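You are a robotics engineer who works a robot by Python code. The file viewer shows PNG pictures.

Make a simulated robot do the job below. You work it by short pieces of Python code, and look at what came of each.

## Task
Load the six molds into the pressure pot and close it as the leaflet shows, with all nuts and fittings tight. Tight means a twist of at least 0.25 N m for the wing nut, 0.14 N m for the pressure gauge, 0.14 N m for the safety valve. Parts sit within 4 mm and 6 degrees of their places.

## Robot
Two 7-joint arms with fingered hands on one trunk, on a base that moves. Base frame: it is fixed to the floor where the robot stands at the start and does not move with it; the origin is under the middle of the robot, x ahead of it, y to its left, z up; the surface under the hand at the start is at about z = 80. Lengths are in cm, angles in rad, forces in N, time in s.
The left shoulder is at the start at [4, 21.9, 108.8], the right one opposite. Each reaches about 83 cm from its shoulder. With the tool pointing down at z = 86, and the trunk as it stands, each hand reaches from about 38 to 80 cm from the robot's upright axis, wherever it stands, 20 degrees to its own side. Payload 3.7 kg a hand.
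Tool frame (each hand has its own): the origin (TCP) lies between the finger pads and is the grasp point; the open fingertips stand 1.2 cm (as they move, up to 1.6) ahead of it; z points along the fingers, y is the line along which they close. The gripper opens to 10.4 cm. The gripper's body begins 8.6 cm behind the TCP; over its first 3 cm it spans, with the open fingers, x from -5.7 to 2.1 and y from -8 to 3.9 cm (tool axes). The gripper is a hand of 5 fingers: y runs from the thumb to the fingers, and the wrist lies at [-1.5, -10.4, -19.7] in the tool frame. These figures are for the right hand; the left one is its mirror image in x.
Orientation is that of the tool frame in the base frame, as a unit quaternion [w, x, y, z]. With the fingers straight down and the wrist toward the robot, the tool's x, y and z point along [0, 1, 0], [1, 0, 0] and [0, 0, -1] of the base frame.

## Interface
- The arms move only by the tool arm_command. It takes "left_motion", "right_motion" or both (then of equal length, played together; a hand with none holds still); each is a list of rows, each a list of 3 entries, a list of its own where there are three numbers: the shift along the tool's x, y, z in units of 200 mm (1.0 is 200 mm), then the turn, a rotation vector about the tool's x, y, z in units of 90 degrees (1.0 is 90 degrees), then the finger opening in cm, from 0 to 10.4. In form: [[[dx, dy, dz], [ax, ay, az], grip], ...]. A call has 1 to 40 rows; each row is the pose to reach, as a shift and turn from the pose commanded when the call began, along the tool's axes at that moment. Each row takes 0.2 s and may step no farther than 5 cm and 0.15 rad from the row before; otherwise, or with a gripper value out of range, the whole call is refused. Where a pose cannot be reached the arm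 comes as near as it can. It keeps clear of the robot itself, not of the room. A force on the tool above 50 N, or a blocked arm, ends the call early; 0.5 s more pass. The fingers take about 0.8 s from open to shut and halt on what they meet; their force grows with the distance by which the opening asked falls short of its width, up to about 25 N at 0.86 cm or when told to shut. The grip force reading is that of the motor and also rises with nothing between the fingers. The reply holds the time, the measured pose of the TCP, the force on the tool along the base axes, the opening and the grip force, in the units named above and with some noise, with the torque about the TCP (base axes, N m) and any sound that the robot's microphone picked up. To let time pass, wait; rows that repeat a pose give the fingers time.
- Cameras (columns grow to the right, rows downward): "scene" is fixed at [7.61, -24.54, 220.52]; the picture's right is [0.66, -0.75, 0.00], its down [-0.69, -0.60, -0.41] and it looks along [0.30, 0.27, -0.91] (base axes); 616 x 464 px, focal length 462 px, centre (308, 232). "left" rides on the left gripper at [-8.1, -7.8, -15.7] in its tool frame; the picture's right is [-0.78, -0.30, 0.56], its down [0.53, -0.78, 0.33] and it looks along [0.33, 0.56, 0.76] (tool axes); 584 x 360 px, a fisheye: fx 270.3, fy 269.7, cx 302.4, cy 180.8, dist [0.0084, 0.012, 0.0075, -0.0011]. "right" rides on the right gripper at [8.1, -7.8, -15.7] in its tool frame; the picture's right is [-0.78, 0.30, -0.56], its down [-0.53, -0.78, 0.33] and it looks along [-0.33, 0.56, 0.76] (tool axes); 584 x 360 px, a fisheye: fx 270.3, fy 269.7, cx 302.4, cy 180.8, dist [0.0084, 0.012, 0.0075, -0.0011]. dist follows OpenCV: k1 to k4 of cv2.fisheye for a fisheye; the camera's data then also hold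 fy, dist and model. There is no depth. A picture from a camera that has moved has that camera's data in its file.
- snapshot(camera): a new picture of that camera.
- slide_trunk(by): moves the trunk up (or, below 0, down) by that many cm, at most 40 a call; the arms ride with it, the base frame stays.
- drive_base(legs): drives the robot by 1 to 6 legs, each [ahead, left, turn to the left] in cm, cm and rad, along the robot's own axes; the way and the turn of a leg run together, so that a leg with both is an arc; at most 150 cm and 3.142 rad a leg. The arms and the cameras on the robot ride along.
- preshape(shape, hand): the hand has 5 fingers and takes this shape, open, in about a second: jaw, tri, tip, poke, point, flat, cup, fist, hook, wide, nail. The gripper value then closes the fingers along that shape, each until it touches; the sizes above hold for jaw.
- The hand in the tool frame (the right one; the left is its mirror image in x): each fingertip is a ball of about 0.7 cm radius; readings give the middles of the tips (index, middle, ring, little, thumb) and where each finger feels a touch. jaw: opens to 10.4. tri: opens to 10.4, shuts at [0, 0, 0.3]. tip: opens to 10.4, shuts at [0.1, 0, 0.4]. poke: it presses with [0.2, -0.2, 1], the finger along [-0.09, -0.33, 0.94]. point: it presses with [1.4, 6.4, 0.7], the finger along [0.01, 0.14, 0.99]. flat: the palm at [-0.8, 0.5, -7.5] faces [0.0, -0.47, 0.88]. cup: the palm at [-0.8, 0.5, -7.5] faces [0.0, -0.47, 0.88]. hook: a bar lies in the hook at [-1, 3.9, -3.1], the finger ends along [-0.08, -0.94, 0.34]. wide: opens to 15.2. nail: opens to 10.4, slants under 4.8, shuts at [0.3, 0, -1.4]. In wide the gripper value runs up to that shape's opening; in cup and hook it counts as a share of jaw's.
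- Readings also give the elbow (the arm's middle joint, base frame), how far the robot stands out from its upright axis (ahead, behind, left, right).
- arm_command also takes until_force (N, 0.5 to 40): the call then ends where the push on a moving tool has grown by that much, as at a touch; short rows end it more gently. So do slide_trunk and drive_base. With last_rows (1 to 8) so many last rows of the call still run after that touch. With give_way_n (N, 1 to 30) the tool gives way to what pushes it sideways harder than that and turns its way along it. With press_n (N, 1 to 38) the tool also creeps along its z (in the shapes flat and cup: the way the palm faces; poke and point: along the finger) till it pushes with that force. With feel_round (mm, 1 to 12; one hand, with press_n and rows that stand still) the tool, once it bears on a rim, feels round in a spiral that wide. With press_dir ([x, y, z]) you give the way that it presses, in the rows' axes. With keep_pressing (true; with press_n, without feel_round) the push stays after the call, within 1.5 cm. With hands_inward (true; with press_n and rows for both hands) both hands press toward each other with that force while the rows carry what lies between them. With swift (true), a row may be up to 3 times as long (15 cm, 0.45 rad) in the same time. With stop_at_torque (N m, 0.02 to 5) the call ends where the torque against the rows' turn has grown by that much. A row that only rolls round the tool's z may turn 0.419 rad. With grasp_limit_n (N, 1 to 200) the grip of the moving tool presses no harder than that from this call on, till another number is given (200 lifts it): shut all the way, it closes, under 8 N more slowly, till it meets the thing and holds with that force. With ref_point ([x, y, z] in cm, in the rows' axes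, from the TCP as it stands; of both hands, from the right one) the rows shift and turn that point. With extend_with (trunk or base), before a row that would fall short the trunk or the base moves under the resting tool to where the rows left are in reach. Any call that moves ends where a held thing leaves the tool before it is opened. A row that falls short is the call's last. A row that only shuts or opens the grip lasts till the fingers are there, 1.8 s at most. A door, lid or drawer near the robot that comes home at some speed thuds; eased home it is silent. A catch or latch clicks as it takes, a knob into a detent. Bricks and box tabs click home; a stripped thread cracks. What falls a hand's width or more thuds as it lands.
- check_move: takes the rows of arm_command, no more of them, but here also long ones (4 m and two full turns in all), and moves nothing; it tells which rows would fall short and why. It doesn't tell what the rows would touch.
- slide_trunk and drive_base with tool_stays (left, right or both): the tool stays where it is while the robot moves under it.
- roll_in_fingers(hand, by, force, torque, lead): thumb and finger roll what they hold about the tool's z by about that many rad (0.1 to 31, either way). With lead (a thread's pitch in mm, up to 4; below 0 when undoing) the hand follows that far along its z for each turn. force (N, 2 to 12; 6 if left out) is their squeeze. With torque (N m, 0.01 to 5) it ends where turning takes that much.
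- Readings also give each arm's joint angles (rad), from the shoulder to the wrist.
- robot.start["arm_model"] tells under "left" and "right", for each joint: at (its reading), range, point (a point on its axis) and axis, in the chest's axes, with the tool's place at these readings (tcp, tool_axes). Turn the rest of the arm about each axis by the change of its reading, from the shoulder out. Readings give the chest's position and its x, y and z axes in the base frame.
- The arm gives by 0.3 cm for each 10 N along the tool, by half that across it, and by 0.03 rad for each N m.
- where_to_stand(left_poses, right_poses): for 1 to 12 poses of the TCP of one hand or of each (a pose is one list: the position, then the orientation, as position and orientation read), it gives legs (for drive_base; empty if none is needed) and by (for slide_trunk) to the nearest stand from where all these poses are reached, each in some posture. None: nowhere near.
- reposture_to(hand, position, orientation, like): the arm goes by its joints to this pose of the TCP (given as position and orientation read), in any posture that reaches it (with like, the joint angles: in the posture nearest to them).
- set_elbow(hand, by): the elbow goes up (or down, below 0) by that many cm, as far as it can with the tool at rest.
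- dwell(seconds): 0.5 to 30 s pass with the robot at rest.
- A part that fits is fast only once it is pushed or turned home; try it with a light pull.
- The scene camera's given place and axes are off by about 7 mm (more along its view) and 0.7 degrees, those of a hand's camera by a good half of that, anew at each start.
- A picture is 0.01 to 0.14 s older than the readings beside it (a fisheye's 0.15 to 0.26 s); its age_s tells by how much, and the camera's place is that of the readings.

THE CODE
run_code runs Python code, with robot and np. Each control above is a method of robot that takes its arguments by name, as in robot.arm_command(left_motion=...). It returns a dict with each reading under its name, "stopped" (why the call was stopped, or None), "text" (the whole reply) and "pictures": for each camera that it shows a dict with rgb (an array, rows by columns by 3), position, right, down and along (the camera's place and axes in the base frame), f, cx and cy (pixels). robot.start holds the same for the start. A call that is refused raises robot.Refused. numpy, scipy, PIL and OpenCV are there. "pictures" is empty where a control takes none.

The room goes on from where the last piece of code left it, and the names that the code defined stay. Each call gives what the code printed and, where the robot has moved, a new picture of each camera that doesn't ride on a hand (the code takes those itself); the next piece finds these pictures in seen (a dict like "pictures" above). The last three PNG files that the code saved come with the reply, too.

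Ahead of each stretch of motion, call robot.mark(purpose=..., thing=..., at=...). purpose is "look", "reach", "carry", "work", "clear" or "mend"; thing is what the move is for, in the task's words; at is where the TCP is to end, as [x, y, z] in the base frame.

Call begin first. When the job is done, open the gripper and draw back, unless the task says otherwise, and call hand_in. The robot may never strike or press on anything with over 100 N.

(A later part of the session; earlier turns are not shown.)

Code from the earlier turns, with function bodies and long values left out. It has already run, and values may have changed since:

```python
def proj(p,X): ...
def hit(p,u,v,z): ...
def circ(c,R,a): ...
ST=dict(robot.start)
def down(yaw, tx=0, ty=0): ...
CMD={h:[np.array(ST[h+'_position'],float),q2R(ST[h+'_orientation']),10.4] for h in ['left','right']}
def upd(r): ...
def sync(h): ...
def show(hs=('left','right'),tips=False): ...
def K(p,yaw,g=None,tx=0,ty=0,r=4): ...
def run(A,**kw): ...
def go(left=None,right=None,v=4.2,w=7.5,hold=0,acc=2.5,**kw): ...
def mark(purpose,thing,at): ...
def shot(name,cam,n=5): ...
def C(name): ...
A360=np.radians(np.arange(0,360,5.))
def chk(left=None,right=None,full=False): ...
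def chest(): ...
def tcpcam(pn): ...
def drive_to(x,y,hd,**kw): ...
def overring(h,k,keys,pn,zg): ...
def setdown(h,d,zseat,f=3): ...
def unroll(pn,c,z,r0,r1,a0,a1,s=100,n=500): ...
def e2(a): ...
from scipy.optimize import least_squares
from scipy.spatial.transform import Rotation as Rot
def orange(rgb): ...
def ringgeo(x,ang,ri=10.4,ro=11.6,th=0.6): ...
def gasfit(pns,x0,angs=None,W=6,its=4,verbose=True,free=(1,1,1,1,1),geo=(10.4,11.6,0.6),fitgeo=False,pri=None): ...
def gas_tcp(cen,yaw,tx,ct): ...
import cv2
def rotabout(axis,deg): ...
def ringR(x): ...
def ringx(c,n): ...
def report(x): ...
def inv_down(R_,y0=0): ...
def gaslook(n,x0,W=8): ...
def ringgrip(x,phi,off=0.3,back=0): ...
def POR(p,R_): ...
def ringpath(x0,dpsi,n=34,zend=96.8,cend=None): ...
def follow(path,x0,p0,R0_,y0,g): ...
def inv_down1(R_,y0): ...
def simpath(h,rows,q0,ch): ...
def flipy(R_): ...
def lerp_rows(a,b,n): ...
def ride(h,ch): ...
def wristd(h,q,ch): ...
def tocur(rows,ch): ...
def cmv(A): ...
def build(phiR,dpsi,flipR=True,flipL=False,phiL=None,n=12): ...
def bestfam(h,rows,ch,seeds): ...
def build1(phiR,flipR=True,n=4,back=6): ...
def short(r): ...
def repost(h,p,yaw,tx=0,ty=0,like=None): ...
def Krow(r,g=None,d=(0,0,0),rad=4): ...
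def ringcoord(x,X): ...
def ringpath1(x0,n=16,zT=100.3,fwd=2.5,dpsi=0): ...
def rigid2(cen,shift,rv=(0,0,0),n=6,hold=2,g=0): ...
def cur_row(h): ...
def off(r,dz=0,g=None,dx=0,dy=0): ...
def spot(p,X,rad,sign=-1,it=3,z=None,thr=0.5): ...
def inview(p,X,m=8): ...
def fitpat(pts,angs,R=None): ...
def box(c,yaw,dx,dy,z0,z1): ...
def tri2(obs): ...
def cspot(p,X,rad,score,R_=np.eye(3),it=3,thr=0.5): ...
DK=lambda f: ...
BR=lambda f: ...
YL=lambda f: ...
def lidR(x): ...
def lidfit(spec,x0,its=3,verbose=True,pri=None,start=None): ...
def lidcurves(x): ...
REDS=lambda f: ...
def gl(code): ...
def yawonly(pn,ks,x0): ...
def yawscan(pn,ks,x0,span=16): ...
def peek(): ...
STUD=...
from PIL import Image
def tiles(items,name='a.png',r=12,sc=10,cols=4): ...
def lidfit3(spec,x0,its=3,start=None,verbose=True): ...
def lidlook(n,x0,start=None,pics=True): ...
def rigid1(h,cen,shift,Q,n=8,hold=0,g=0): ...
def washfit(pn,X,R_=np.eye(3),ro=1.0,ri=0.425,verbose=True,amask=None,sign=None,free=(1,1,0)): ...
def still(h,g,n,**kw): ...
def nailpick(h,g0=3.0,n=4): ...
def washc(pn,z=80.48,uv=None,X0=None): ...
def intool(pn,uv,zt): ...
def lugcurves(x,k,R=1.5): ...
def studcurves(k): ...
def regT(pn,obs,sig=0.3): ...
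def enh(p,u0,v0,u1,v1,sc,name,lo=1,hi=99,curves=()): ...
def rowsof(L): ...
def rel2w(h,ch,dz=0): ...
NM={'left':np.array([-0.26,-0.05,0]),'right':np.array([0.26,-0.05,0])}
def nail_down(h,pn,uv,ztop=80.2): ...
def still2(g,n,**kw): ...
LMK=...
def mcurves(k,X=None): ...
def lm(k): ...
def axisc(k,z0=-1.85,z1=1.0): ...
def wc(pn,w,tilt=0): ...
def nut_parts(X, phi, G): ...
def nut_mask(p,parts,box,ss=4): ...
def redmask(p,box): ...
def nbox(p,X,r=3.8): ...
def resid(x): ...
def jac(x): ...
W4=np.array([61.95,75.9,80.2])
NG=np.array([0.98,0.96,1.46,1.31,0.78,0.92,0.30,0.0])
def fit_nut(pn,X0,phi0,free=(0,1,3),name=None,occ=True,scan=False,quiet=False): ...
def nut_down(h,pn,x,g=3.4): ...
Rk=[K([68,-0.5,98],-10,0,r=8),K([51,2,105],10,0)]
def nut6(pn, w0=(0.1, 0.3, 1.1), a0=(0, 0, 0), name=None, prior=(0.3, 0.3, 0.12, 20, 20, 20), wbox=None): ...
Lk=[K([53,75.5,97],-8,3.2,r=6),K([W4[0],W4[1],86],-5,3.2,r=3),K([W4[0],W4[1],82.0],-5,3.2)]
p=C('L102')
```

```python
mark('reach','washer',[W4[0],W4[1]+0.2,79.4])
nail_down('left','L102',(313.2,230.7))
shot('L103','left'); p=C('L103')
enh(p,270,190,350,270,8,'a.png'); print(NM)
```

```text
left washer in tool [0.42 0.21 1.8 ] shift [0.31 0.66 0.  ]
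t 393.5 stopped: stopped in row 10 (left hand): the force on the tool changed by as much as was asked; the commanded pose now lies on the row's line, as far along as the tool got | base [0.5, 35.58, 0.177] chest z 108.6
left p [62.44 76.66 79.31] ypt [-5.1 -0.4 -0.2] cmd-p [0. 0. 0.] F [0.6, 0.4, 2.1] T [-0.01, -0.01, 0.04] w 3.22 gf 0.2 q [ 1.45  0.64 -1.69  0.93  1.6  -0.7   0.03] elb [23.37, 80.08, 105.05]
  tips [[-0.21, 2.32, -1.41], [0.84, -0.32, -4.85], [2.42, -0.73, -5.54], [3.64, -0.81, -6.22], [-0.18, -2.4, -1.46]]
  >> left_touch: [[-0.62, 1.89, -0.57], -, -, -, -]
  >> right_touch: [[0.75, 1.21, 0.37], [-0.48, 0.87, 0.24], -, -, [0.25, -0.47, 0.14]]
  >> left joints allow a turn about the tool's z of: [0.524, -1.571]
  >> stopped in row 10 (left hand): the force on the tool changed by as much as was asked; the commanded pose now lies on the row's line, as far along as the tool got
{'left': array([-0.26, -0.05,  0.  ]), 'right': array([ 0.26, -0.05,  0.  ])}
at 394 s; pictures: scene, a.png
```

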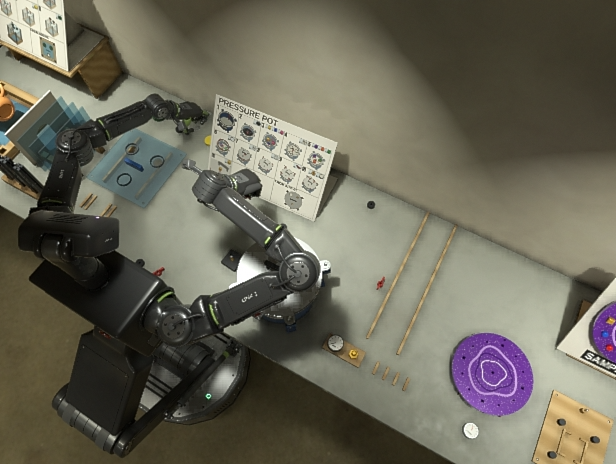

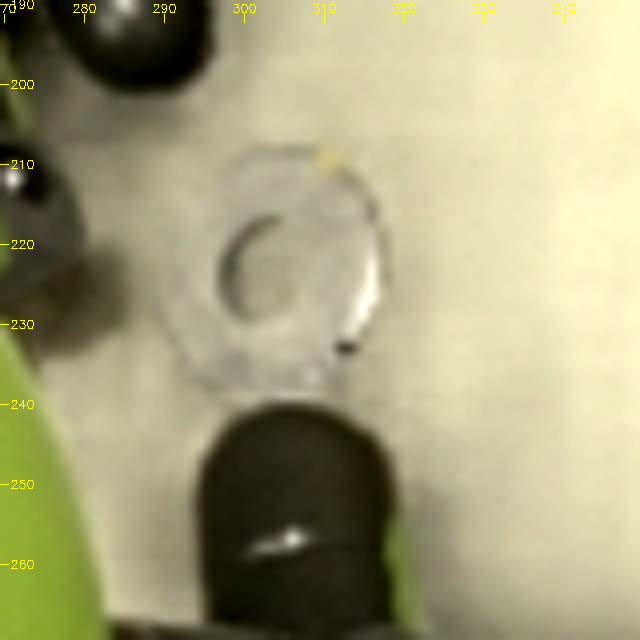

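```python
print(intool('L103',(302.7,223),-0.8))
still('left',3.2,3,press_n=3); still('left',0,2,press_n=3,grasp_limit_n=5); show('left',True)
mark('carry','washer',[62,76.6,83])
l0=cur_row('left'); run({'left':np.array([off(l0,0.8),off(l0,1.6),off(l0,2.4),off(l0,3.2),off(l0,3.2),off(l0,3.2)])}); show(tips=True)
shot('L104','left'); p=C('L104')
enh(p,270,190,350,270,8,'a.png')
```

```text
[-0.26 -0.12 -0.8 ]
t 395.6 stopped: None | base [0.5, 35.58, 0.177] chest z 108.61
left p [62.43 76.68 79.24] ypt [-5.1 -0.4 -0.2] cmd-p [0. 0. 0.] F [-1.1, 1.7, 3.6] T [-0.01, -0.02, 0.01] w 1.57 gf 5.3 q [ 1.45  0.65 -1.69  0.93  1.6  -0.7   0.03] elb [23.25, 80.07, 105.21]
  tips [[-0.33, 1.43, -1.36], [0.79, -0.26, -5.01], [2.5, -0.66, -5.8], [3.55, -0.73, -6.45], [-0.29, -1.72, -1.45]]
  >> left_mean force: [-0.02, 0.44, 3.41]
  >> left_touch: [[-0.16, 1.07, -0.91], -, -, -, [-0.15, -1.26, -0.77]]
  >> right_mean force: [0.17, -0.29, -0.03]
  >> right_touch: [[0.72, 1.16, 0.39], [-0.35, 0.9, 0.27], -, -, [0.24, -0.61, 0.13]]
  >> left joints allow a turn about the tool's z of: [0.524, -1.571]
t 396.9 stopped: None | base [0.5, 35.58, 0.177] chest z 108.6
left p [62.37 76.39 82.28] ypt [-5.1 -0.3  0. ] cmd-p [0.06 0.29 0.16] F [-0.5, 0.4, -0.3] T [-0.03, 0.04, -0.02] w 1.52 gf 4.8 q [ 1.5   0.67 -1.68  0.98  1.58 -0.76  0.05] elb [22.48, 80.62, 106.69]
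  tips [[-0.33, 1.43, -1.36], [0.77, -0.29, -5.64], [2.49, -0.67, -6.39], [3.72, -0.65, -7.0], [-0.29, -1.59, -1.55]]
right p [ 45.32  30.54 105.11] ypt [ 0.3  0.1 -0.2] cmd-p [-0.01  0.02  0.  ] F [0.2, 0.0, -0.5] T [0.01, -0.01, -0.01] w 1.29 gf 12.0 q [ 1.92  0.7  -1.37  2.09 -1.78  1.79 -1.66] elb [34.62, 0.72, 117.74]
  tips [[0.86, 1.62, 0.41], [-0.97, 1.07, 0.34], [-2.52, -0.46, -6.5], [-3.69, -0.48, -6.96], [0.05, -1.1, 0.17]]
  >> left_mean force: [0.08, 0.06, 0.39]
  >> left_touch: [[-0.02, 0.97, -0.85], -, -, -, [-0.14, -1.09, -0.84]]
  >> right_mean force: [0.07, 0.03, -0.43]
  >> right_touch: [[0.67, 1.15, 0.38], [-0.37, 0.89, 0.34], -, -, [0.31, -0.59, 0.14]]
  >> left joints allow a turn about the tool's z of: [0.524, -1.571]
at 397 s; pictures: scene, a.png
```

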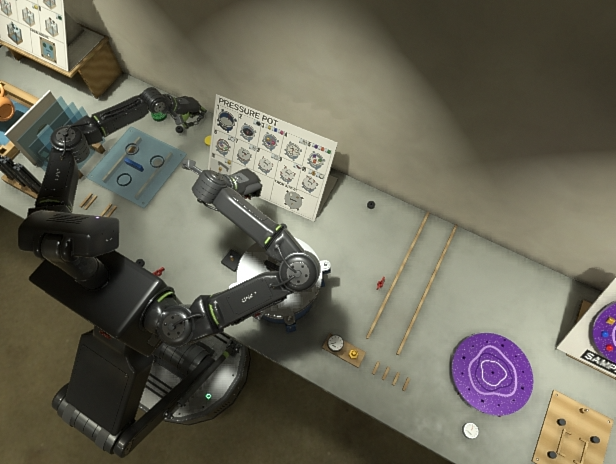

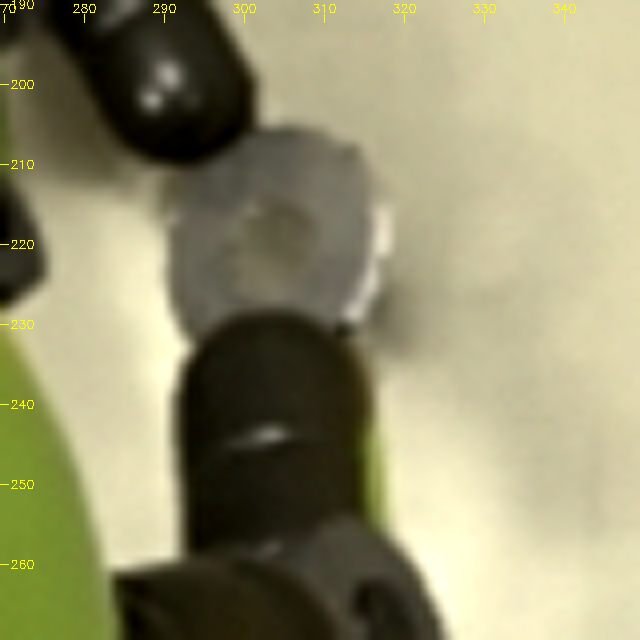

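```python
def torows(h,A):
    p0,R0_,_=CMD[h]; out=[]; prev=np.zeros(3)
    for a in A:
        v=Rot.from_matrix(R0_.T@down(*a[3:6])).as_rotvec(); n=np.linalg.norm(v)
        if n>1e-6: v=min([v/n*(n+2*np.pi*k) for k in(-1,0,1)],key=lambda w:np.linalg.norm(w-prev))
        elif np.linalg.norm(prev)>np.pi: v=prev/np.linalg.norm(prev)*2*np.pi
        prev=v; out.append([((a[:3]-p0)@R0_/20).tolist(),(v/(np.pi/2)).tolist(),float(np.clip(a[6],0,15.2))])
    return out
import re
print(ST['trunk travel left (down, up)'], chest())
def yawrange(h,X,stand,y0,via=None):
    res=[]
    for s in(1,-1):
        ys=[y0+s*15*k for k in range(0,20)]
        rows=[[X[0],X[1],X[2]+8,y0]]+[[X[0],X[1],X[2],y] for y in ys]
        A=tocur(rowsof(rows),stand); pre=cur_row(h).copy(); pre[2]=max(pre[2],103); mid=(pre+A[0])/2; A=np.r_[[pre,mid],A]; A[:,6]=0
        t=cmv({h:A})['text']
        if 'every row' in t: res.append((ys[-1],'')); continue
        line=[l for l in t.split('\n') if 'fall short' in l][0]; rr=[int(x) for x in re.findall(r'\d+',line.split('(')[0])]
        k=rr[0]-4; res.append((ys[k-1] if k>0 else None,line[line.index('('):][:45]))
    return res
for stand in[(-10.3,15.2,108.6,0),(-8,8,108.6,12.5),(-8,8,120,12.5)]:
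    print(stand)
    for h,ks in(('right',['FR','NR','FL']),('left',['FL','NL','NR'])):
        for k in ks: print('  ',h,k,yawrange(h,STUD[k]+[0,0,0.8],stand,stand[3]+(0 if h=='right' else -20)))
```

```text
[-32.3, 14.8] (0.53, 36.03, 108.6, np.float64(10.14135297381557))
(-10.3, 15.2, 108.6, 0)
   right FR [(30, '(row 7: joint 7 at its end (1 is at the shoul'), (-105, '(row 12: joint 3, 6 at its end (1 is at the s')]
   right NR [(45, '(row 8: joint 7 at its end (1 is at the shoul'), (-285, '')]
   right FL [(60, '(row 9: joint 7 at its end (1 is at the shoul'), (-75, '(row 10: joint 2, 6 at its end (1 is at the s')]
   left FL [(115, '(row 14: joint 3, 6 at its end (1 is at the s'), (-140, '(row 13: joint 5, 6 at its end (1 is at the s')]
   left NL [(70, '(row 11: the arm would meet the other arm; sh'), (-215, '(row 18: the arm would meet the other arm; sh')]
   left NR [(None, '(row 3: the arm would meet the other arm; sho'), (None, '(row 3: the arm would meet the other arm; sho')]
(-8, 8, 108.6, 12.5)
   right FR [(42.5, '(row 7: joint 7 at its end (1 is at the shoul'), (-122.5, '(row 14: joint 3, 6 at its end (1 is at the s')]
   right NR [(None, '(row 4: joint 4 at its end (1 is at the shoul'), (None, '(row 4: joint 4 at its end (1 is at the shoul')]
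   right FL [(72.5, '(row 9: joint 7 at its end (1 is at the shoul'), (-77.5, "(row 11: the arm would meet the robot's body;")]
   left FL [(112.5, "(row 13: the arm would meet the robot's body;"), (-127.5, '(row 13: joint 6 at its end (1 is at the shou')]
   left NL [(82.5, '(row 11: the arm would meet the other arm; sh'), (-202.5, '(row 18: the arm would meet the other arm; sh')]
   left NR [(None, '(row 3: the arm would meet the other arm; sho'), (None, '(row 3: the arm would meet the other arm; sho')]
(-8, 8, 120, 12.5)
   right FR [(42.5, '(row 7: joint 7 at its end (1 is at the shoul'), (-272.5, '')]
   right NR [(None, '(row 3: joint 4 at its end (1 is at the shoul'), (None, '(row 3: joint 4 at its end (1 is at the shoul')]
   right FL [(72.5, '(row 9: joint 7 at its end (1 is at the shoul'), (-77.5, '(row 11: joint 2, 6 at its end (1 is at the s')]
   left FL [(142.5, '(row 15: joint 2, 3, 6 at its end (1 is at th'), (-142.5, '(row 14: joint 6 at its end (1 is at the shou')]
   left NL [(97.5, "(row 12: the arm would meet the robot's body;"), (-262.5, '(row 22: joint 6, 7 at its end (1 is at the s')]
   left NR [(37.5, '(row 8: joint 2, 6 at its end (1 is at the sh'), (-97.5, '(row 11: the arm would meet the other arm; sh')]
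at 397 s; pictures: scene
```

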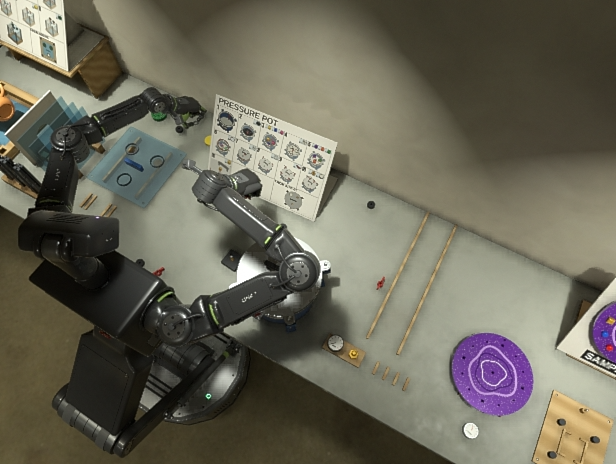

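```python
def yawrange(h,X,stand,y0):
    o='left' if h=='right' else 'right'; sg=1 if o=='left' else -1
    park=tocur(rowsof([[42,sg*42,103,sg*10]]),(0,0,108.6,0))[0]
    res=[]
    for s in(1,-1):
        ys=[y0+s*15*k for k in range(0,21)]
        rows=[[X[0],X[1],X[2]+8,y0]]+[[X[0],X[1],X[2],y] for y in ys]
        A=tocur(rowsof(rows),stand); pre=cur_row(h).copy(); pre[2]=max(pre[2],103); mid=(pre+A[0])/2; A=np.r_[[pre,mid],A]; A[:,6]=0
        t=cmv({h:A,o:np.repeat(park[None],len(A),0)})['text']
        L=[l for l in t.split('\n') if 'fall short' in l and l.startswith(h)]
        if not L: res.append((ys[-1],'')); continue
        line=L[0]; rr=[int(x) for x in re.findall(r'\d+',line.split('(')[0])]
        k=rr[0]-4; res.append((ys[k-1] if k>0 else None,line[line.index(':',line.index('(')):][2:24]))
    return res
for stand in[(-10.3,15.2,116,0),(-10.3,15.2,122,0),(-8,12,116,0),(-12,4,116,12.5),(-12,4,122,12.5),(-10,8,108.6,0)]:
    print(stand)
    for h,ks in(('right',['FR','NR']),('left',['FL','NL','NR'])):
        for k in ks: print('  ',h,k,yawrange(h,STUD[k]+[0,0,0.8],stand,stand[3]+(0 if h=='right' else -20)))
```

```text
(-10.3, 15.2, 116, 0)
   right FR [(30, 'joint 7 at its end (1 '), (-120, 'joint 3, 6 at its end ')]
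   right NR [(45, 'joint 7 at its end (1 '), (-300, '')]
   left FL [(130, 'joint 3, 6 at its end '), (-155, 'joint 5, 6 at its end ')]
   left NL [(100, 'the arm would meet the'), (-260, 'joint 6, 7 at its end ')]
   left NR [(40, 'joint 2, 6 at its end '), (-170, 'joint 2 at its end (1 ')]
(-10.3, 15.2, 122, 0)
   right FR [(30, 'joint 7 at its end (1 '), (-120, 'joint 4, 6 at its end ')]
   right NR [(45, 'joint 7 at its end (1 '), (-300, '')]
   left FL [(130, 'joint 3, 6 at its end '), (-155, 'joint 6 at its end (1 ')]
   left NL [(85, 'the arm would meet the'), (-260, 'joint 6, 7 at its end ')]
   left NR [(40, 'joint 2, 6 at its end '), (-170, 'joint 2 at its end (1 ')]
(-8, 12, 116, 0)
   right FR [(45, 'joint 7 at its end (1 '), (-120, 'joint 3, 6 at its end ')]
   right NR [(60, 'joint 7 at its end (1 '), (-285, 'joint 3, 7 at its end ')]
   left FL [(130, 'joint 3, 7 at its end '), (-200, 'joint 6, 7 at its end ')]
   left NL [(100, 'the arm would meet the'), (-275, 'joint 6, 7 at its end ')]
   left NR [(55, 'joint 2, 6 at its end '), (-200, 'joint 2, 6 at its end ')]
(-12, 4, 116, 12.5)
   right FR [(42.5, 'joint 7 at its end (1 '), (-107.5, 'joint 3, 6 at its end ')]
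   right NR [(72.5, 'joint 7 at its end (1 '), (-287.5, '')]
   left FL [(112.5, 'joint 2, 6 at its end '), (-112.5, 'the arm is stretched; ')]
   left NL [(127.5, 'joint 3, 7 at its end '), (-247.5, 'joint 6, 7 at its end ')]
   left NR [(67.5, 'joint 2, 6 at its end '), (-172.5, 'joint 2, 6 at its end ')]
(-12, 4, 122, 12.5)
   right FR [(42.5, 'joint 7 at its end (1 '), (-107.5, 'joint 6 at its end (1 ')]
   right NR [(72.5, 'joint 7 at its end (1 '), (-272.5, 'joint 3, 7 at its end ')]
   left FL [(112.5, 'joint 2 at its end (1 '), (-112.5, 'the arm is stretched; ')]
   left NL [(127.5, 'joint 3, 7 at its end '), (-247.5, 'joint 6, 7 at its end ')]
   left NR [(67.5, 'joint 2, 6 at its end '), (-172.5, 'joint 2 at its end (1 ')]
(-10, 8, 108.6, 0)
   right FR [(45, 'joint 7 at its end (1 '), (-105, 'joint 3, 6 at its end ')]
   right NR [(60, 'joint 7 at its end (1 '), (-300, '')]
   left FL [(130, 'joint 3, 6 at its end '), (-155, 'joint 5, 6 at its end ')]
   left NL [(130, 'joint 3, 5, 7 at its e'), (-260, 'joint 6, 7 at its end ')]
   left NR [(85, 'the arm would meet the'), (-200, 'the arm would meet the')]
at 397 s; pictures: scene
```

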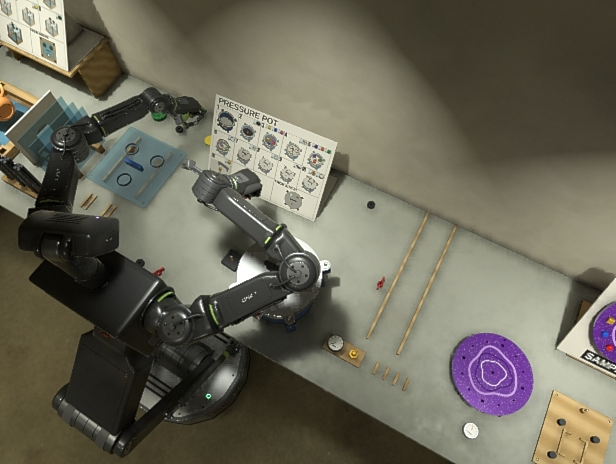

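```python
for stand in[(-6,13,114,0),(-6,13,120,0),(-5,10,114,5),(-6,10,120,5),(-4,13,110,0),(-7,9,114,10)]:
    print(stand)
    for h,ks in(('right',['FR','NR']),('left',['FL','NL','NR'])):
        for k in ks: print('  ',h,k,yawrange(h,STUD[k]+[0,0,0.8],stand,-45 if (h,k) in(('right','NR'),('left','NR'),('left','NL')) else 0))
```

```text
(-6, 13, 114, 0)
   right FR [(45, 'joint 7 at its end (1 '), (-135, 'joint 3, 6 at its end ')]
   right NR [(-15, 'joint 4 at its end (1 '), (-285, 'joint 3, 7 at its end ')]
   left FL [(135, 'joint 3, 7 at its end '), (-210, 'joint 6, 7 at its end ')]
   left NL [(105, 'the arm would meet the'), (-270, 'joint 6, 7 at its end ')]
   left NR [(45, 'joint 2, 6 at its end '), (-195, 'joint 2, 6 at its end ')]
(-6, 13, 120, 0)
   right FR [(45, 'joint 7 at its end (1 '), (-300, '')]
   right NR [(-15, 'joint 4 at its end (1 '), (-285, 'joint 3, 7 at its end ')]
   left FL [(135, 'joint 3, 7 at its end '), (-225, 'joint 6, 7 at its end ')]
   left NL [(-45, 'joint 4 at its end (1 '), (-285, 'joint 6, 7 at its end ')]
   left NR [(45, 'joint 2, 6 at its end '), (-195, 'joint 2, 6 at its end ')]
(-5, 10, 114, 5)
   right FR [(45, 'joint 7 at its end (1 '), (-300, '')]
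   right NR [(-30, 'joint 4 at its end (1 '), (-285, 'joint 3, 7 at its end ')]
   left FL [(135, 'joint 3, 7 at its end '), (-210, 'joint 6, 7 at its end ')]
   left NL [(-45, 'joint 4 at its end (1 '), (-270, 'joint 6, 7 at its end ')]
   left NR [(45, 'the arm would meet the'), (-195, 'joint 2, 6 at its end ')]
(-6, 10, 120, 5)
   right FR [(45, 'joint 7 at its end (1 '), (-300, '')]
   right NR [(-30, 'joint 4 at its end (1 '), (-285, 'joint 3, 7 at its end ')]
   left FL [(135, 'joint 3, 7 at its end '), (-210, 'joint 6, 7 at its end ')]
   left NL [(90, 'the arm would meet the'), (-270, 'joint 6, 7 at its end ')]
   left NR [(45, 'joint 2, 6 at its end '), (-195, 'joint 2, 6 at its end ')]
(-4, 13, 110, 0)
   right FR [(45, 'joint 7 at its end (1 '), (-150, 'joint 3, 6 at its end ')]
   right NR [(-30, 'joint 4 at its end (1 '), (-285, 'joint 3, 7 at its end ')]
   left FL [(135, 'joint 3, 7 at its end '), (-210, 'joint 6, 7 at its end ')]
   left NL [(-45, 'joint 4 at its end (1 '), (-285, 'joint 6, 7 at its end ')]
   left NR [(45, 'the arm would meet the'), (-210, 'joint 2, 6 at its end ')]
(-7, 9, 114, 10)
   right FR [(45, 'joint 7 at its end (1 '), (-300, '')]
   right NR [(-30, 'joint 4 at its end (1 '), (-285, 'joint 3, 7 at its end ')]
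   left FL [(135, 'joint 3, 6 at its end '), (-150, 'joint 6 at its end (1 ')]
   left NL [(105, 'the arm would meet the'), (-255, 'joint 6, 7 at its end ')]
   left NR [(45, 'joint 2, 6 at its end '), (-180, 'joint 2 at its end (1 ')]
at 397 s; pictures: scene
```

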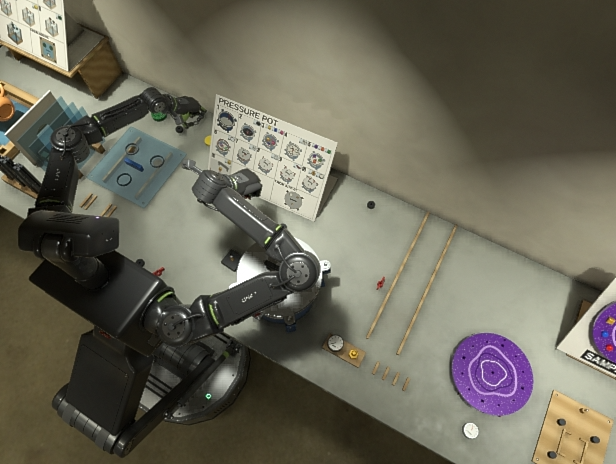

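```python
mark('carry','washer',[36,30,104])
Lk=[K([61.5,76.4,87],-5,0,r=3),K([52,75,96],-12,0,r=6),K([39,62,98],-25,0)]
Rk=[K([48,24,100],5,0)]
print(chk(left=Lk,right=Rk)); go(left=Lk,right=Rk)
upd(robot.slide_trunk(by=7.5)); sync('left'); sync('right'); show()
drive_to(-6,11,4); show()
shot('L105','left'); shot('R105','right')
Image.fromarray(np.vstack([C('L105')['rgb'],C('R105')['rgb']])).resize((876,1080),Image.BICUBIC).save('a.png')
```

```text
ok 11
t 401.1 stopped: None | base [0.5, 35.58, 0.177] chest z 115.92
left p [ 39.12  61.66 105.55] ypt [-24.7   0.4   0.2] cmd-p [0. 0. 0.] F [-0.7, 0.0, -0.2] T [-0.01, -0.01, -0.01] w 1.37 gf 4.7 q [ 1.93  1.12 -1.64  2.15  1.56 -1.12  0.48] elb [9.62, 88.27, 121.12]
right p [ 47.93  23.91 107.38] ypt [4.9 0.1 0.1] cmd-p [0. 0. 0.] F [-0.3, 0.0, 0.3] T [-0.03, 0.0, 0.03] w 1.29 gf 11.8 q [ 1.8   0.98 -1.41  2.17 -1.89  1.59 -1.89] elb [31.25, -6.3, 120.99]
  >> left_touch: [[-0.01, 0.96, -0.75], -, -, -, [0.0, -1.07, -0.72]]
  >> right_touch: [[0.67, 1.1, 0.37], [-0.38, 0.95, 0.32], -, -, [0.34, -0.64, 0.25]]
t 403.4 stopped: None | base [-6.37, 11.59, 0.07] chest z 115.91
left p [ 34.88  32.68 105.62] ypt [-30.6   0.4   0.2] cmd-p [0. 0. 0.] F [-0.6, 0.2, 0.1] T [0.02, 0.0, 0.01] w 1.37 gf 4.9 q [ 1.93  1.12 -1.64  2.15  1.56 -1.12  0.48] elb [8.53, 61.95, 121.09]
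right p [ 39.93  -5.73 107.4 ] ypt [-1.   0.2  0.2] cmd-p [0. 0. 0.] F [-0.9, 0.1, 0.0] T [0.0, 0.01, 0.0] w 1.32 gf 12.4 q [ 1.8   0.98 -1.41  2.17 -1.89  1.6  -1.89] elb [19.92, -33.95, 120.7]
  >> left_touch: [[0.02, 0.92, -0.74], -, -, -, [-0.03, -1.05, -0.69]]
  >> right_touch: [[0.73, 1.21, 0.46], [-0.39, 0.89, 0.23], -, -, [0.16, -0.5, 0.16]]
at 403 s; pictures: scene, a.png
```

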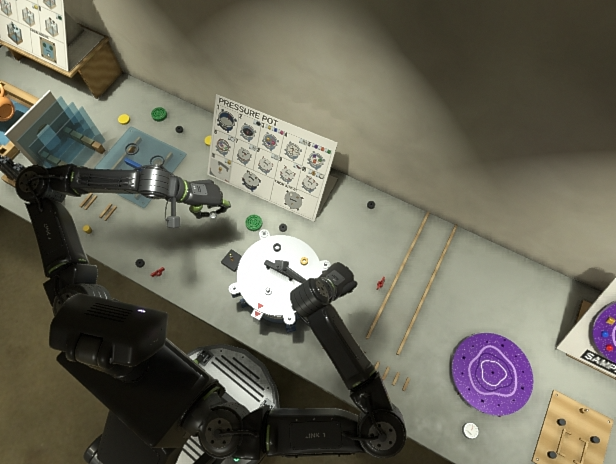

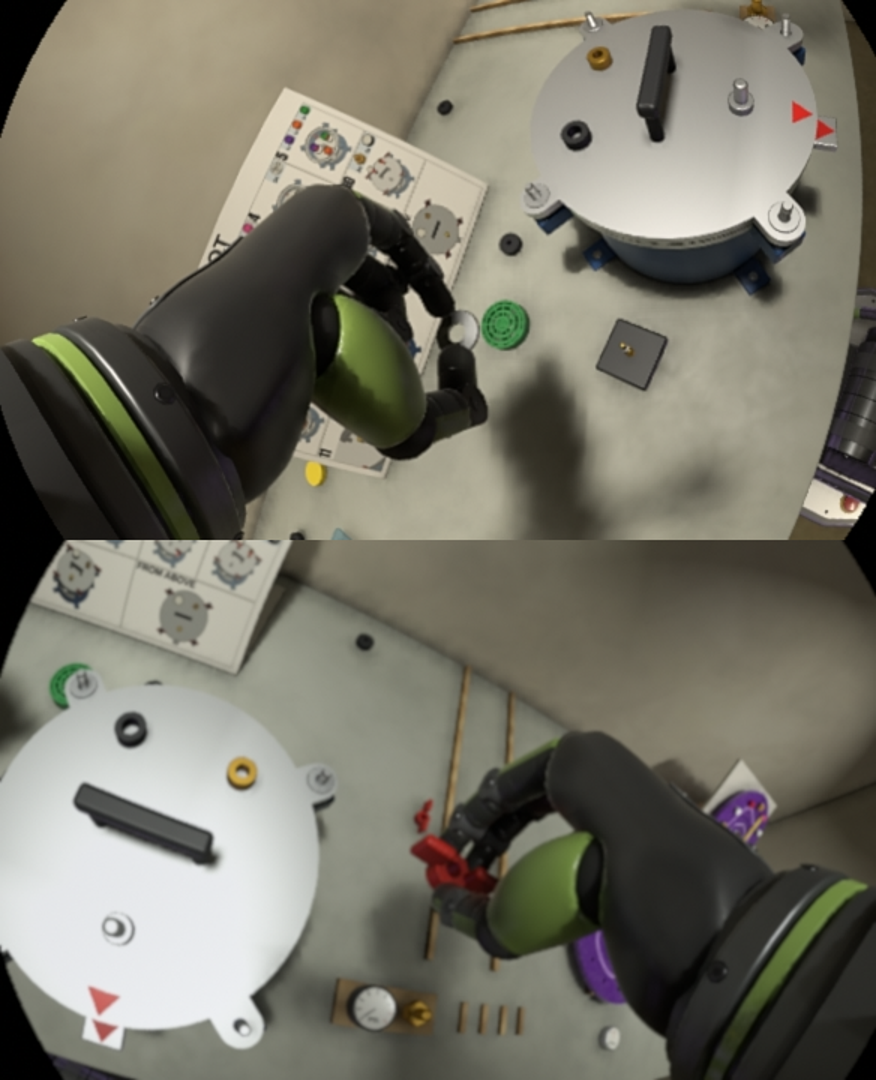

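```python
tiles([(n,STUD[k],mcurves(k)) for n in('L105','R105') for k in('FL','FR','NL','NR')],'b.png',r=12,sc=9,cols=4)
enh(C('L105'),275,195,340,250,8,'c.png',curves=wc('L105',intool('L105',(304.3,220),-0.8)))
WTL=intool('L105',(304.3,220),-0.8); print(WTL)
yL=-45; tgt=STUD['NR']-down(yL)@np.r_[WTL[:2],0]; tgt[2]=97.1; print(tgt)
Lk=[K([29,12,104.5],-40,0,r=6),K([tgt[0],tgt[1],101],yL,0,r=3),K(tgt,yL,0)]
Rk=[K([54,-12,102.5],15,0)]
print(chk(left=Lk,right=Rk))
```

```text
[-0.45  0.01 -0.8 ]
[29.13 -0.42 97.1 ]
ok 12
at 403 s; pictures: scene, b.png, c.png
```

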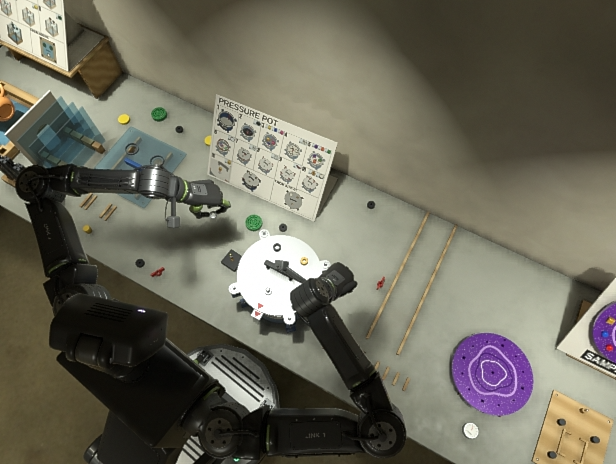

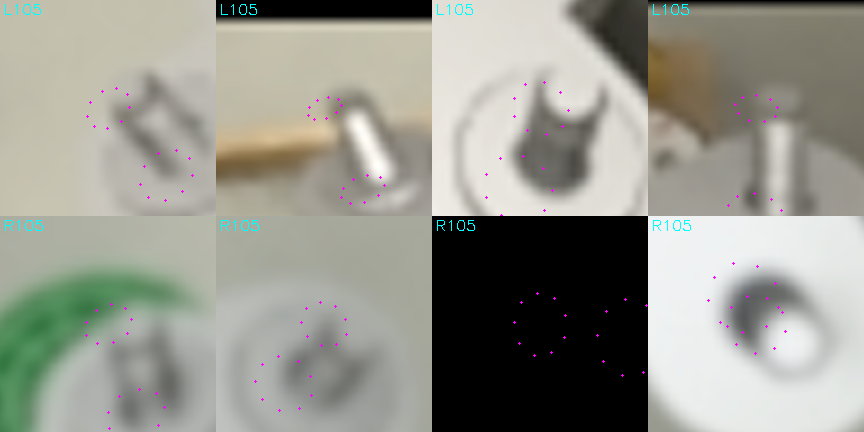

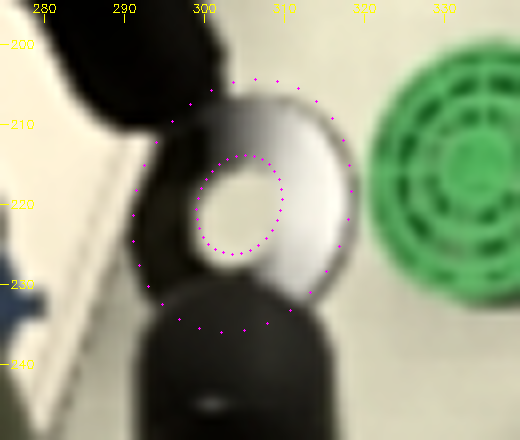

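```python
print(LMK)
def px(pn,k,dx,dy,X=None,sc=9,r=12):
    return proj(C(pn),STUD[k] if X is None else X)+np.array([dx,dy])/sc-r
obs=[('L105',STUD['FL'],px('L105','FL',135,92)),('L105',STUD['FR'],px('L105','FR',349-216,103)),('L105',STUD['NL'],px('L105','NL',574-432,92)),('L105',STUD['NR'],px('L105','NR',779-648,99)),
     ('R105',STUD['FL'],px('R105','FL',140,335-216)),('R105',STUD['NR'],px('R105','NR',793-648,343-216))]
for k,scf,rad in(('brass',None,0),):
    pass
def res(d): return np.concatenate([proj(C(n),X+d)-uv for n,X,uv in obs])
so=least_squares(res,[0,0,0]); print(so.x.round(2),so.fun.round(1))
for n in('L105','R105'):
    f=lambda d:np.concatenate([proj(C(m),X+np.r_[d,0])-uv for m,X,uv in obs if m==n]); s=least_squares(f,[0,0]); print(n,s.x.round(2),s.fun.round(1))
dd=so.x
tiles([(n,LMK[k]+dd,mcurves(k,LMK[k]+dd)) for n in('L105','R105') for k in('brass','black','vent')],'b.png',r=16,sc=8,cols=3)
```

```text
{'brass': array([44.  ,  7.33, 96.33]), 'black': array([41.95, 16.1 , 96.33]), 'vent': array([30.6 ,  8.85, 98.  ]), 'tri': array([26.12,  7.95, 95.2 ])}
[-0.12 -0.41 -0.13] [-0.  -0.4 -0.7 -0.5 -1.5 -0.8 -1.1 -0.  -1.7  2.  -0.6  0.7]
L105 [-0.28 -0.31] [ 0.2  0.2 -0.3 -0.7 -0.1  0.1  0.1 -0.1]
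R105 [ 0.04 -0.44] [-0.7  0.4  0.5 -0.5]
at 403 s; pictures: b.png
```

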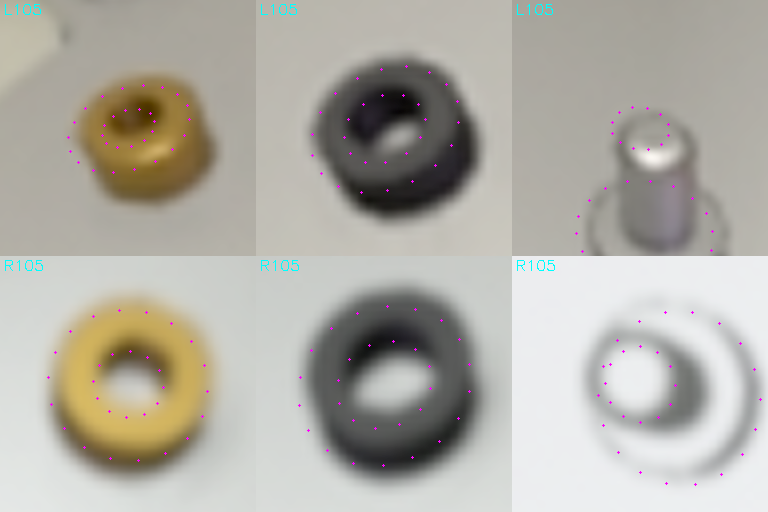

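```python
STUD0={k:v.copy() for k,v in STUD.items()}; LMK0={k:v.copy() for k,v in LMK.items()}
for D_ in(STUD,LMK):
    for k in D_: D_[k]=D_[k]+[-0.15,-0.38,0]
WTL=intool('L105',(303.8,221.2),-0.8); print(WTL)
tgt=STUD['NR']-down(yL)@np.r_[WTL[:2],0]; tgt[2]=96.9
mark('carry','washer',tgt)
Lk=[K([29,12,104.5],-40,0,r=6),K([tgt[0],tgt[1],101],yL,0,r=3),K(tgt,yL,0)]
go(left=Lk,right=Rk,hold=3); show()
shot('L106','left'); shot('R106','right')
enh(C('L106'),275,195,340,250,10,'a.png',curves=axisc('NR'))
Image.fromarray(np.vstack([C('L106')['rgb'],C('R106')['rgb']])).resize((876,1080),Image.BICUBIC).save('b.png')
tiles([('R106',STUD['NR'],axisc('NR'))],'c.png',r=22,sc=10,cols=1)
```

```text
[-0.38 -0.05 -0.8 ]
t 407.2 stopped: None | base [-6.37, 11.59, 0.07] chest z 115.9
left p [29.08 -0.57 96.9 ] ypt [-45.   -0.3   0.1] cmd-p [-0.11 -0.32  0.  ] F [-0.4, 0.4, 0.0] T [0.03, 0.0, 0.0] w 1.36 gf 4.9 q [ 1.79  0.09 -1.72  2.    1.09 -1.08  1.24] elb [27.02, 36.15, 122.37]
right p [ 53.89 -12.   102.56] ypt [15.  -0.  -0.3] cmd-p [ 0.11  0.   -0.06] F [-0.9, 0.5, -0.6] T [-0.03, -0.02, -0.02] w 1.33 gf 12.1 q [ 1.62  0.96 -1.43  1.61 -1.84  1.18 -2.64] elb [21.14, -33.88, 117.19]
  >> left_mean force: [0.07, -0.06, 0.02]
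  >> left_touch: [[0.02, 0.81, -0.65], -, -, -, [-0.02, -1.16, -0.67]]
  >> right_mean force: [-0.03, -0.02, -0.13]
  >> right_touch: [[0.7, 1.16, 0.35], [-0.39, 0.9, 0.34], -, -, [0.32, -0.51, 0.21]]
  >> left joints allow a turn about the tool's z of: [2.618, -1.745]
  >> right joints allow a turn about the tool's z of: [2.443, -0.175]
at 407 s; pictures: scene, a.png, b.png, c.png
```

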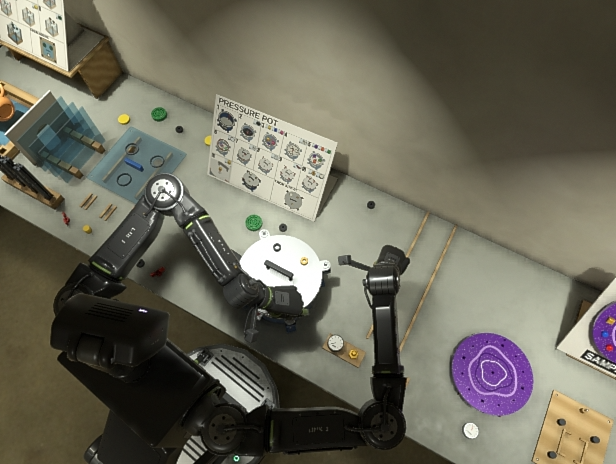

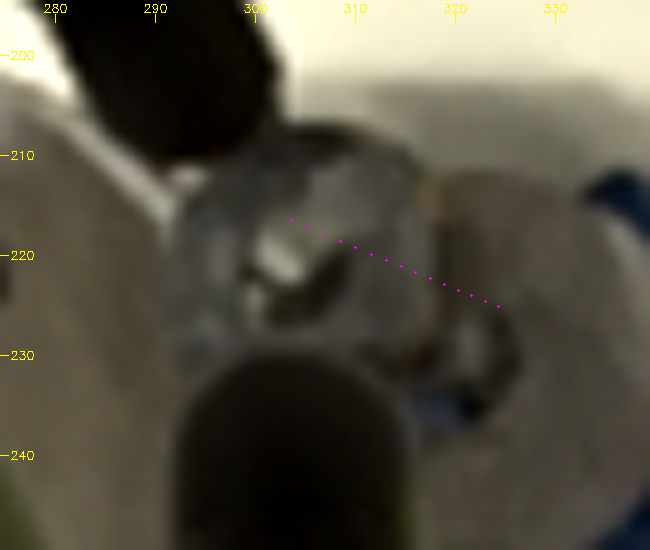

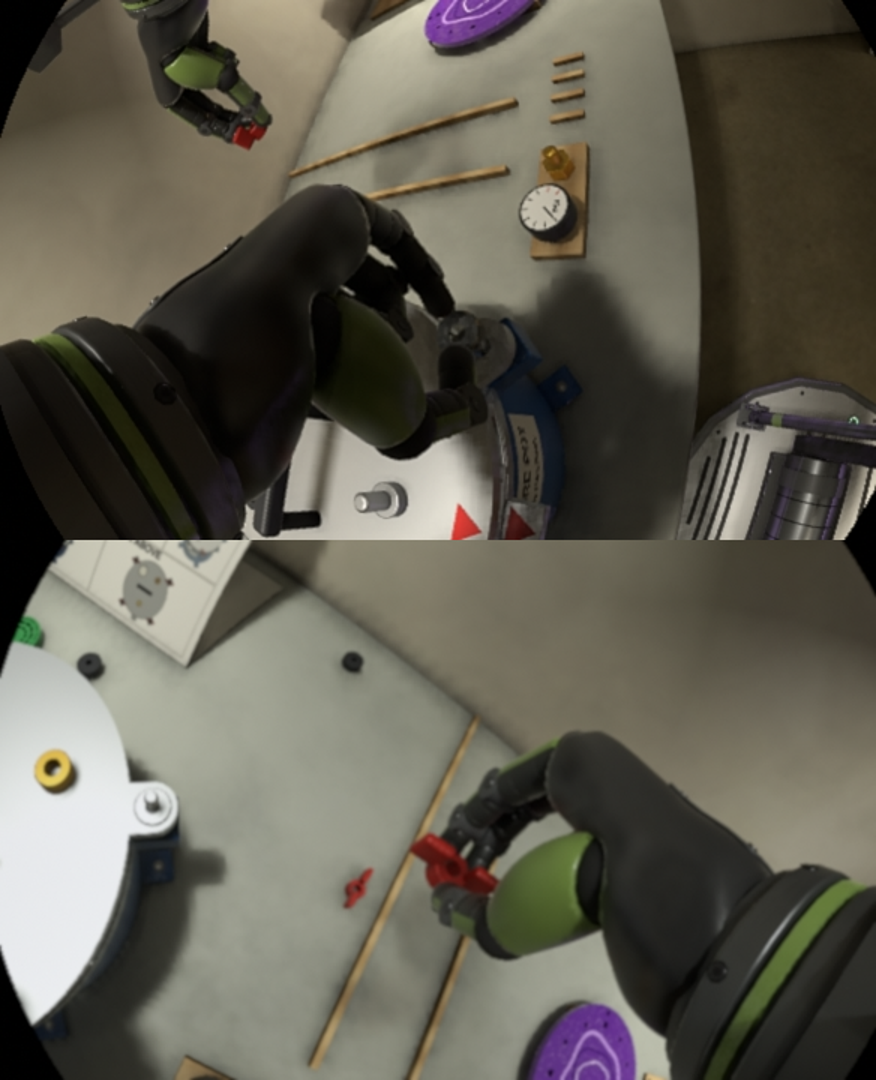

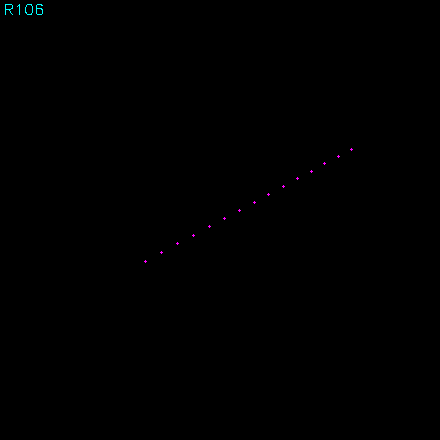

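```python
p=C('L106'); Xs=hit(p,320.3,230.5,95.2); print(Xs, STUD['NR'])
P,Rm=tcpcam('L106'); print(P, Rm.T@(Xs-P), WTL)
Xs3=np.r_[Xs[:2],97.0]
enh(p,285,200,350,262,12,'a.png',lo=0.5,hi=80,curves=[circ(Xs,0.5,A360[::6]),circ(Xs,1.55,A360[::3]),np.array([Xs+[0,0,z] for z in np.arange(0,2.6,0.2)])])
enh(p,125,40,205,120,9,'b.png',lo=0.5,hi=97)
```

```text
[28.84 -0.65 95.2 ] [28.67 -1.13 97.05]
[29.05 -0.61 96.9 ] [-0.18 -0.12  1.7 ] [-0.38 -0.05 -0.8 ]
at 407 s; pictures: a.png, b.png
```

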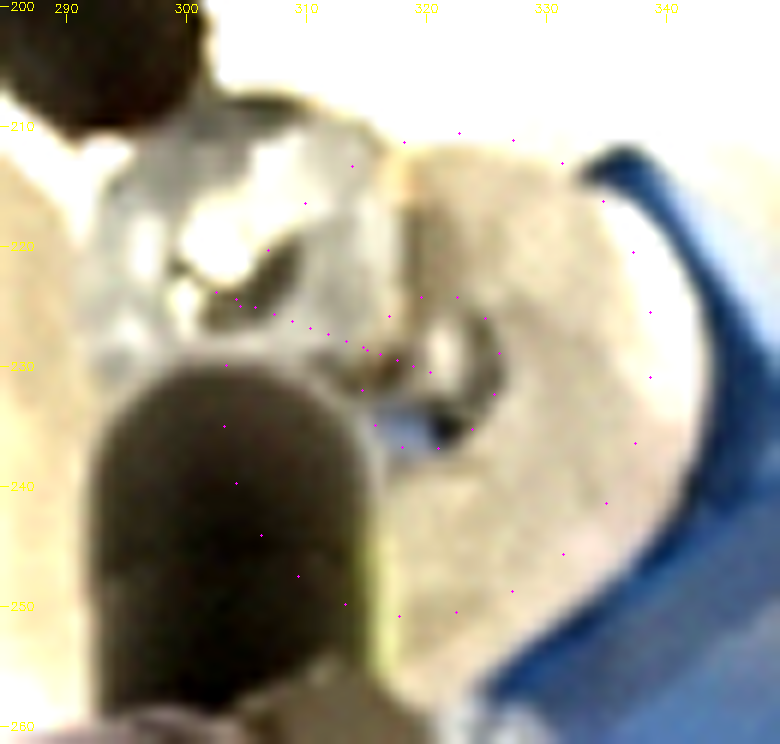

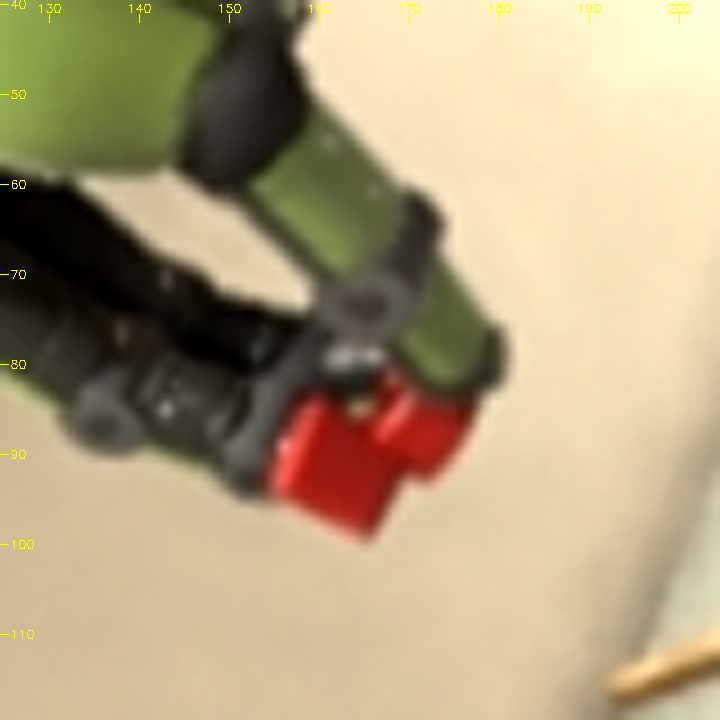

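```python
Xs=hit(p,320.5,229.5,95.2); w=Rm.T@(Xs-P); d=Rm@np.r_[(w-WTL)[:2],0]; print(w,d)
l0=cur_row('left'); t=np.r_[P[:2]+d[:2],96.4]; t[:2]=0.75*t[:2]+0.25*l0[:2]
mark('work','washer',[t[0],t[1],94.6])
a=l0.copy(); a[:3]=t
run({'left':np.array([(a+l0)/2,a])})
r=still('left',0,3,press_n=3,feel_round=3); show('left')
shot('L107','left'); enh(C('L107'),275,195,340,250,10,'a.png',lo=0.5,hi=85)
```

```text
[-0.22 -0.06  1.7 ] [0.1  0.12 0.  ]
t 416.0 stopped: stopped in row 3 (left hand): it sank and bears again, or is held from two sides; the commanded pose is now the measured one | base [-6.37, 11.59, 0.07] chest z 115.9
left p [29.35 -0.54 94.47] ypt [-45.   -0.2   0.2] cmd-p [0. 0. 0.] F [-0.3, -0.5, 1.0] T [0.0, -0.02, 0.01] w 1.48 gf 4.7 q [ 1.73  0.08 -1.76  1.99  1.01 -1.07  1.26] elb [27.44, 36.42, 120.53]
  >> left_mean force: [0.15, -0.14, 1.2]
  >> left_touch: [[-0.34, 0.96, -0.76], -, -, -, [-0.18, -1.08, -0.76]]
  >> right_mean force: [0.08, -0.07, -0.1]
  >> right_touch: [[0.71, 1.21, 0.4], [-0.44, 0.89, 0.36], -, -, [0.29, -0.61, 0.21]]
  >> left joints allow a turn about the tool's z of: [2.618, -1.745]
  >> the left tool went since the first touch: [0.18, -0.19, -1.71]
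  >> stopped in row 3 (left hand): it sank and bears again, or is held from two sides; the commanded pose is now the measured one
at 416 s; pictures: scene, a.png
```

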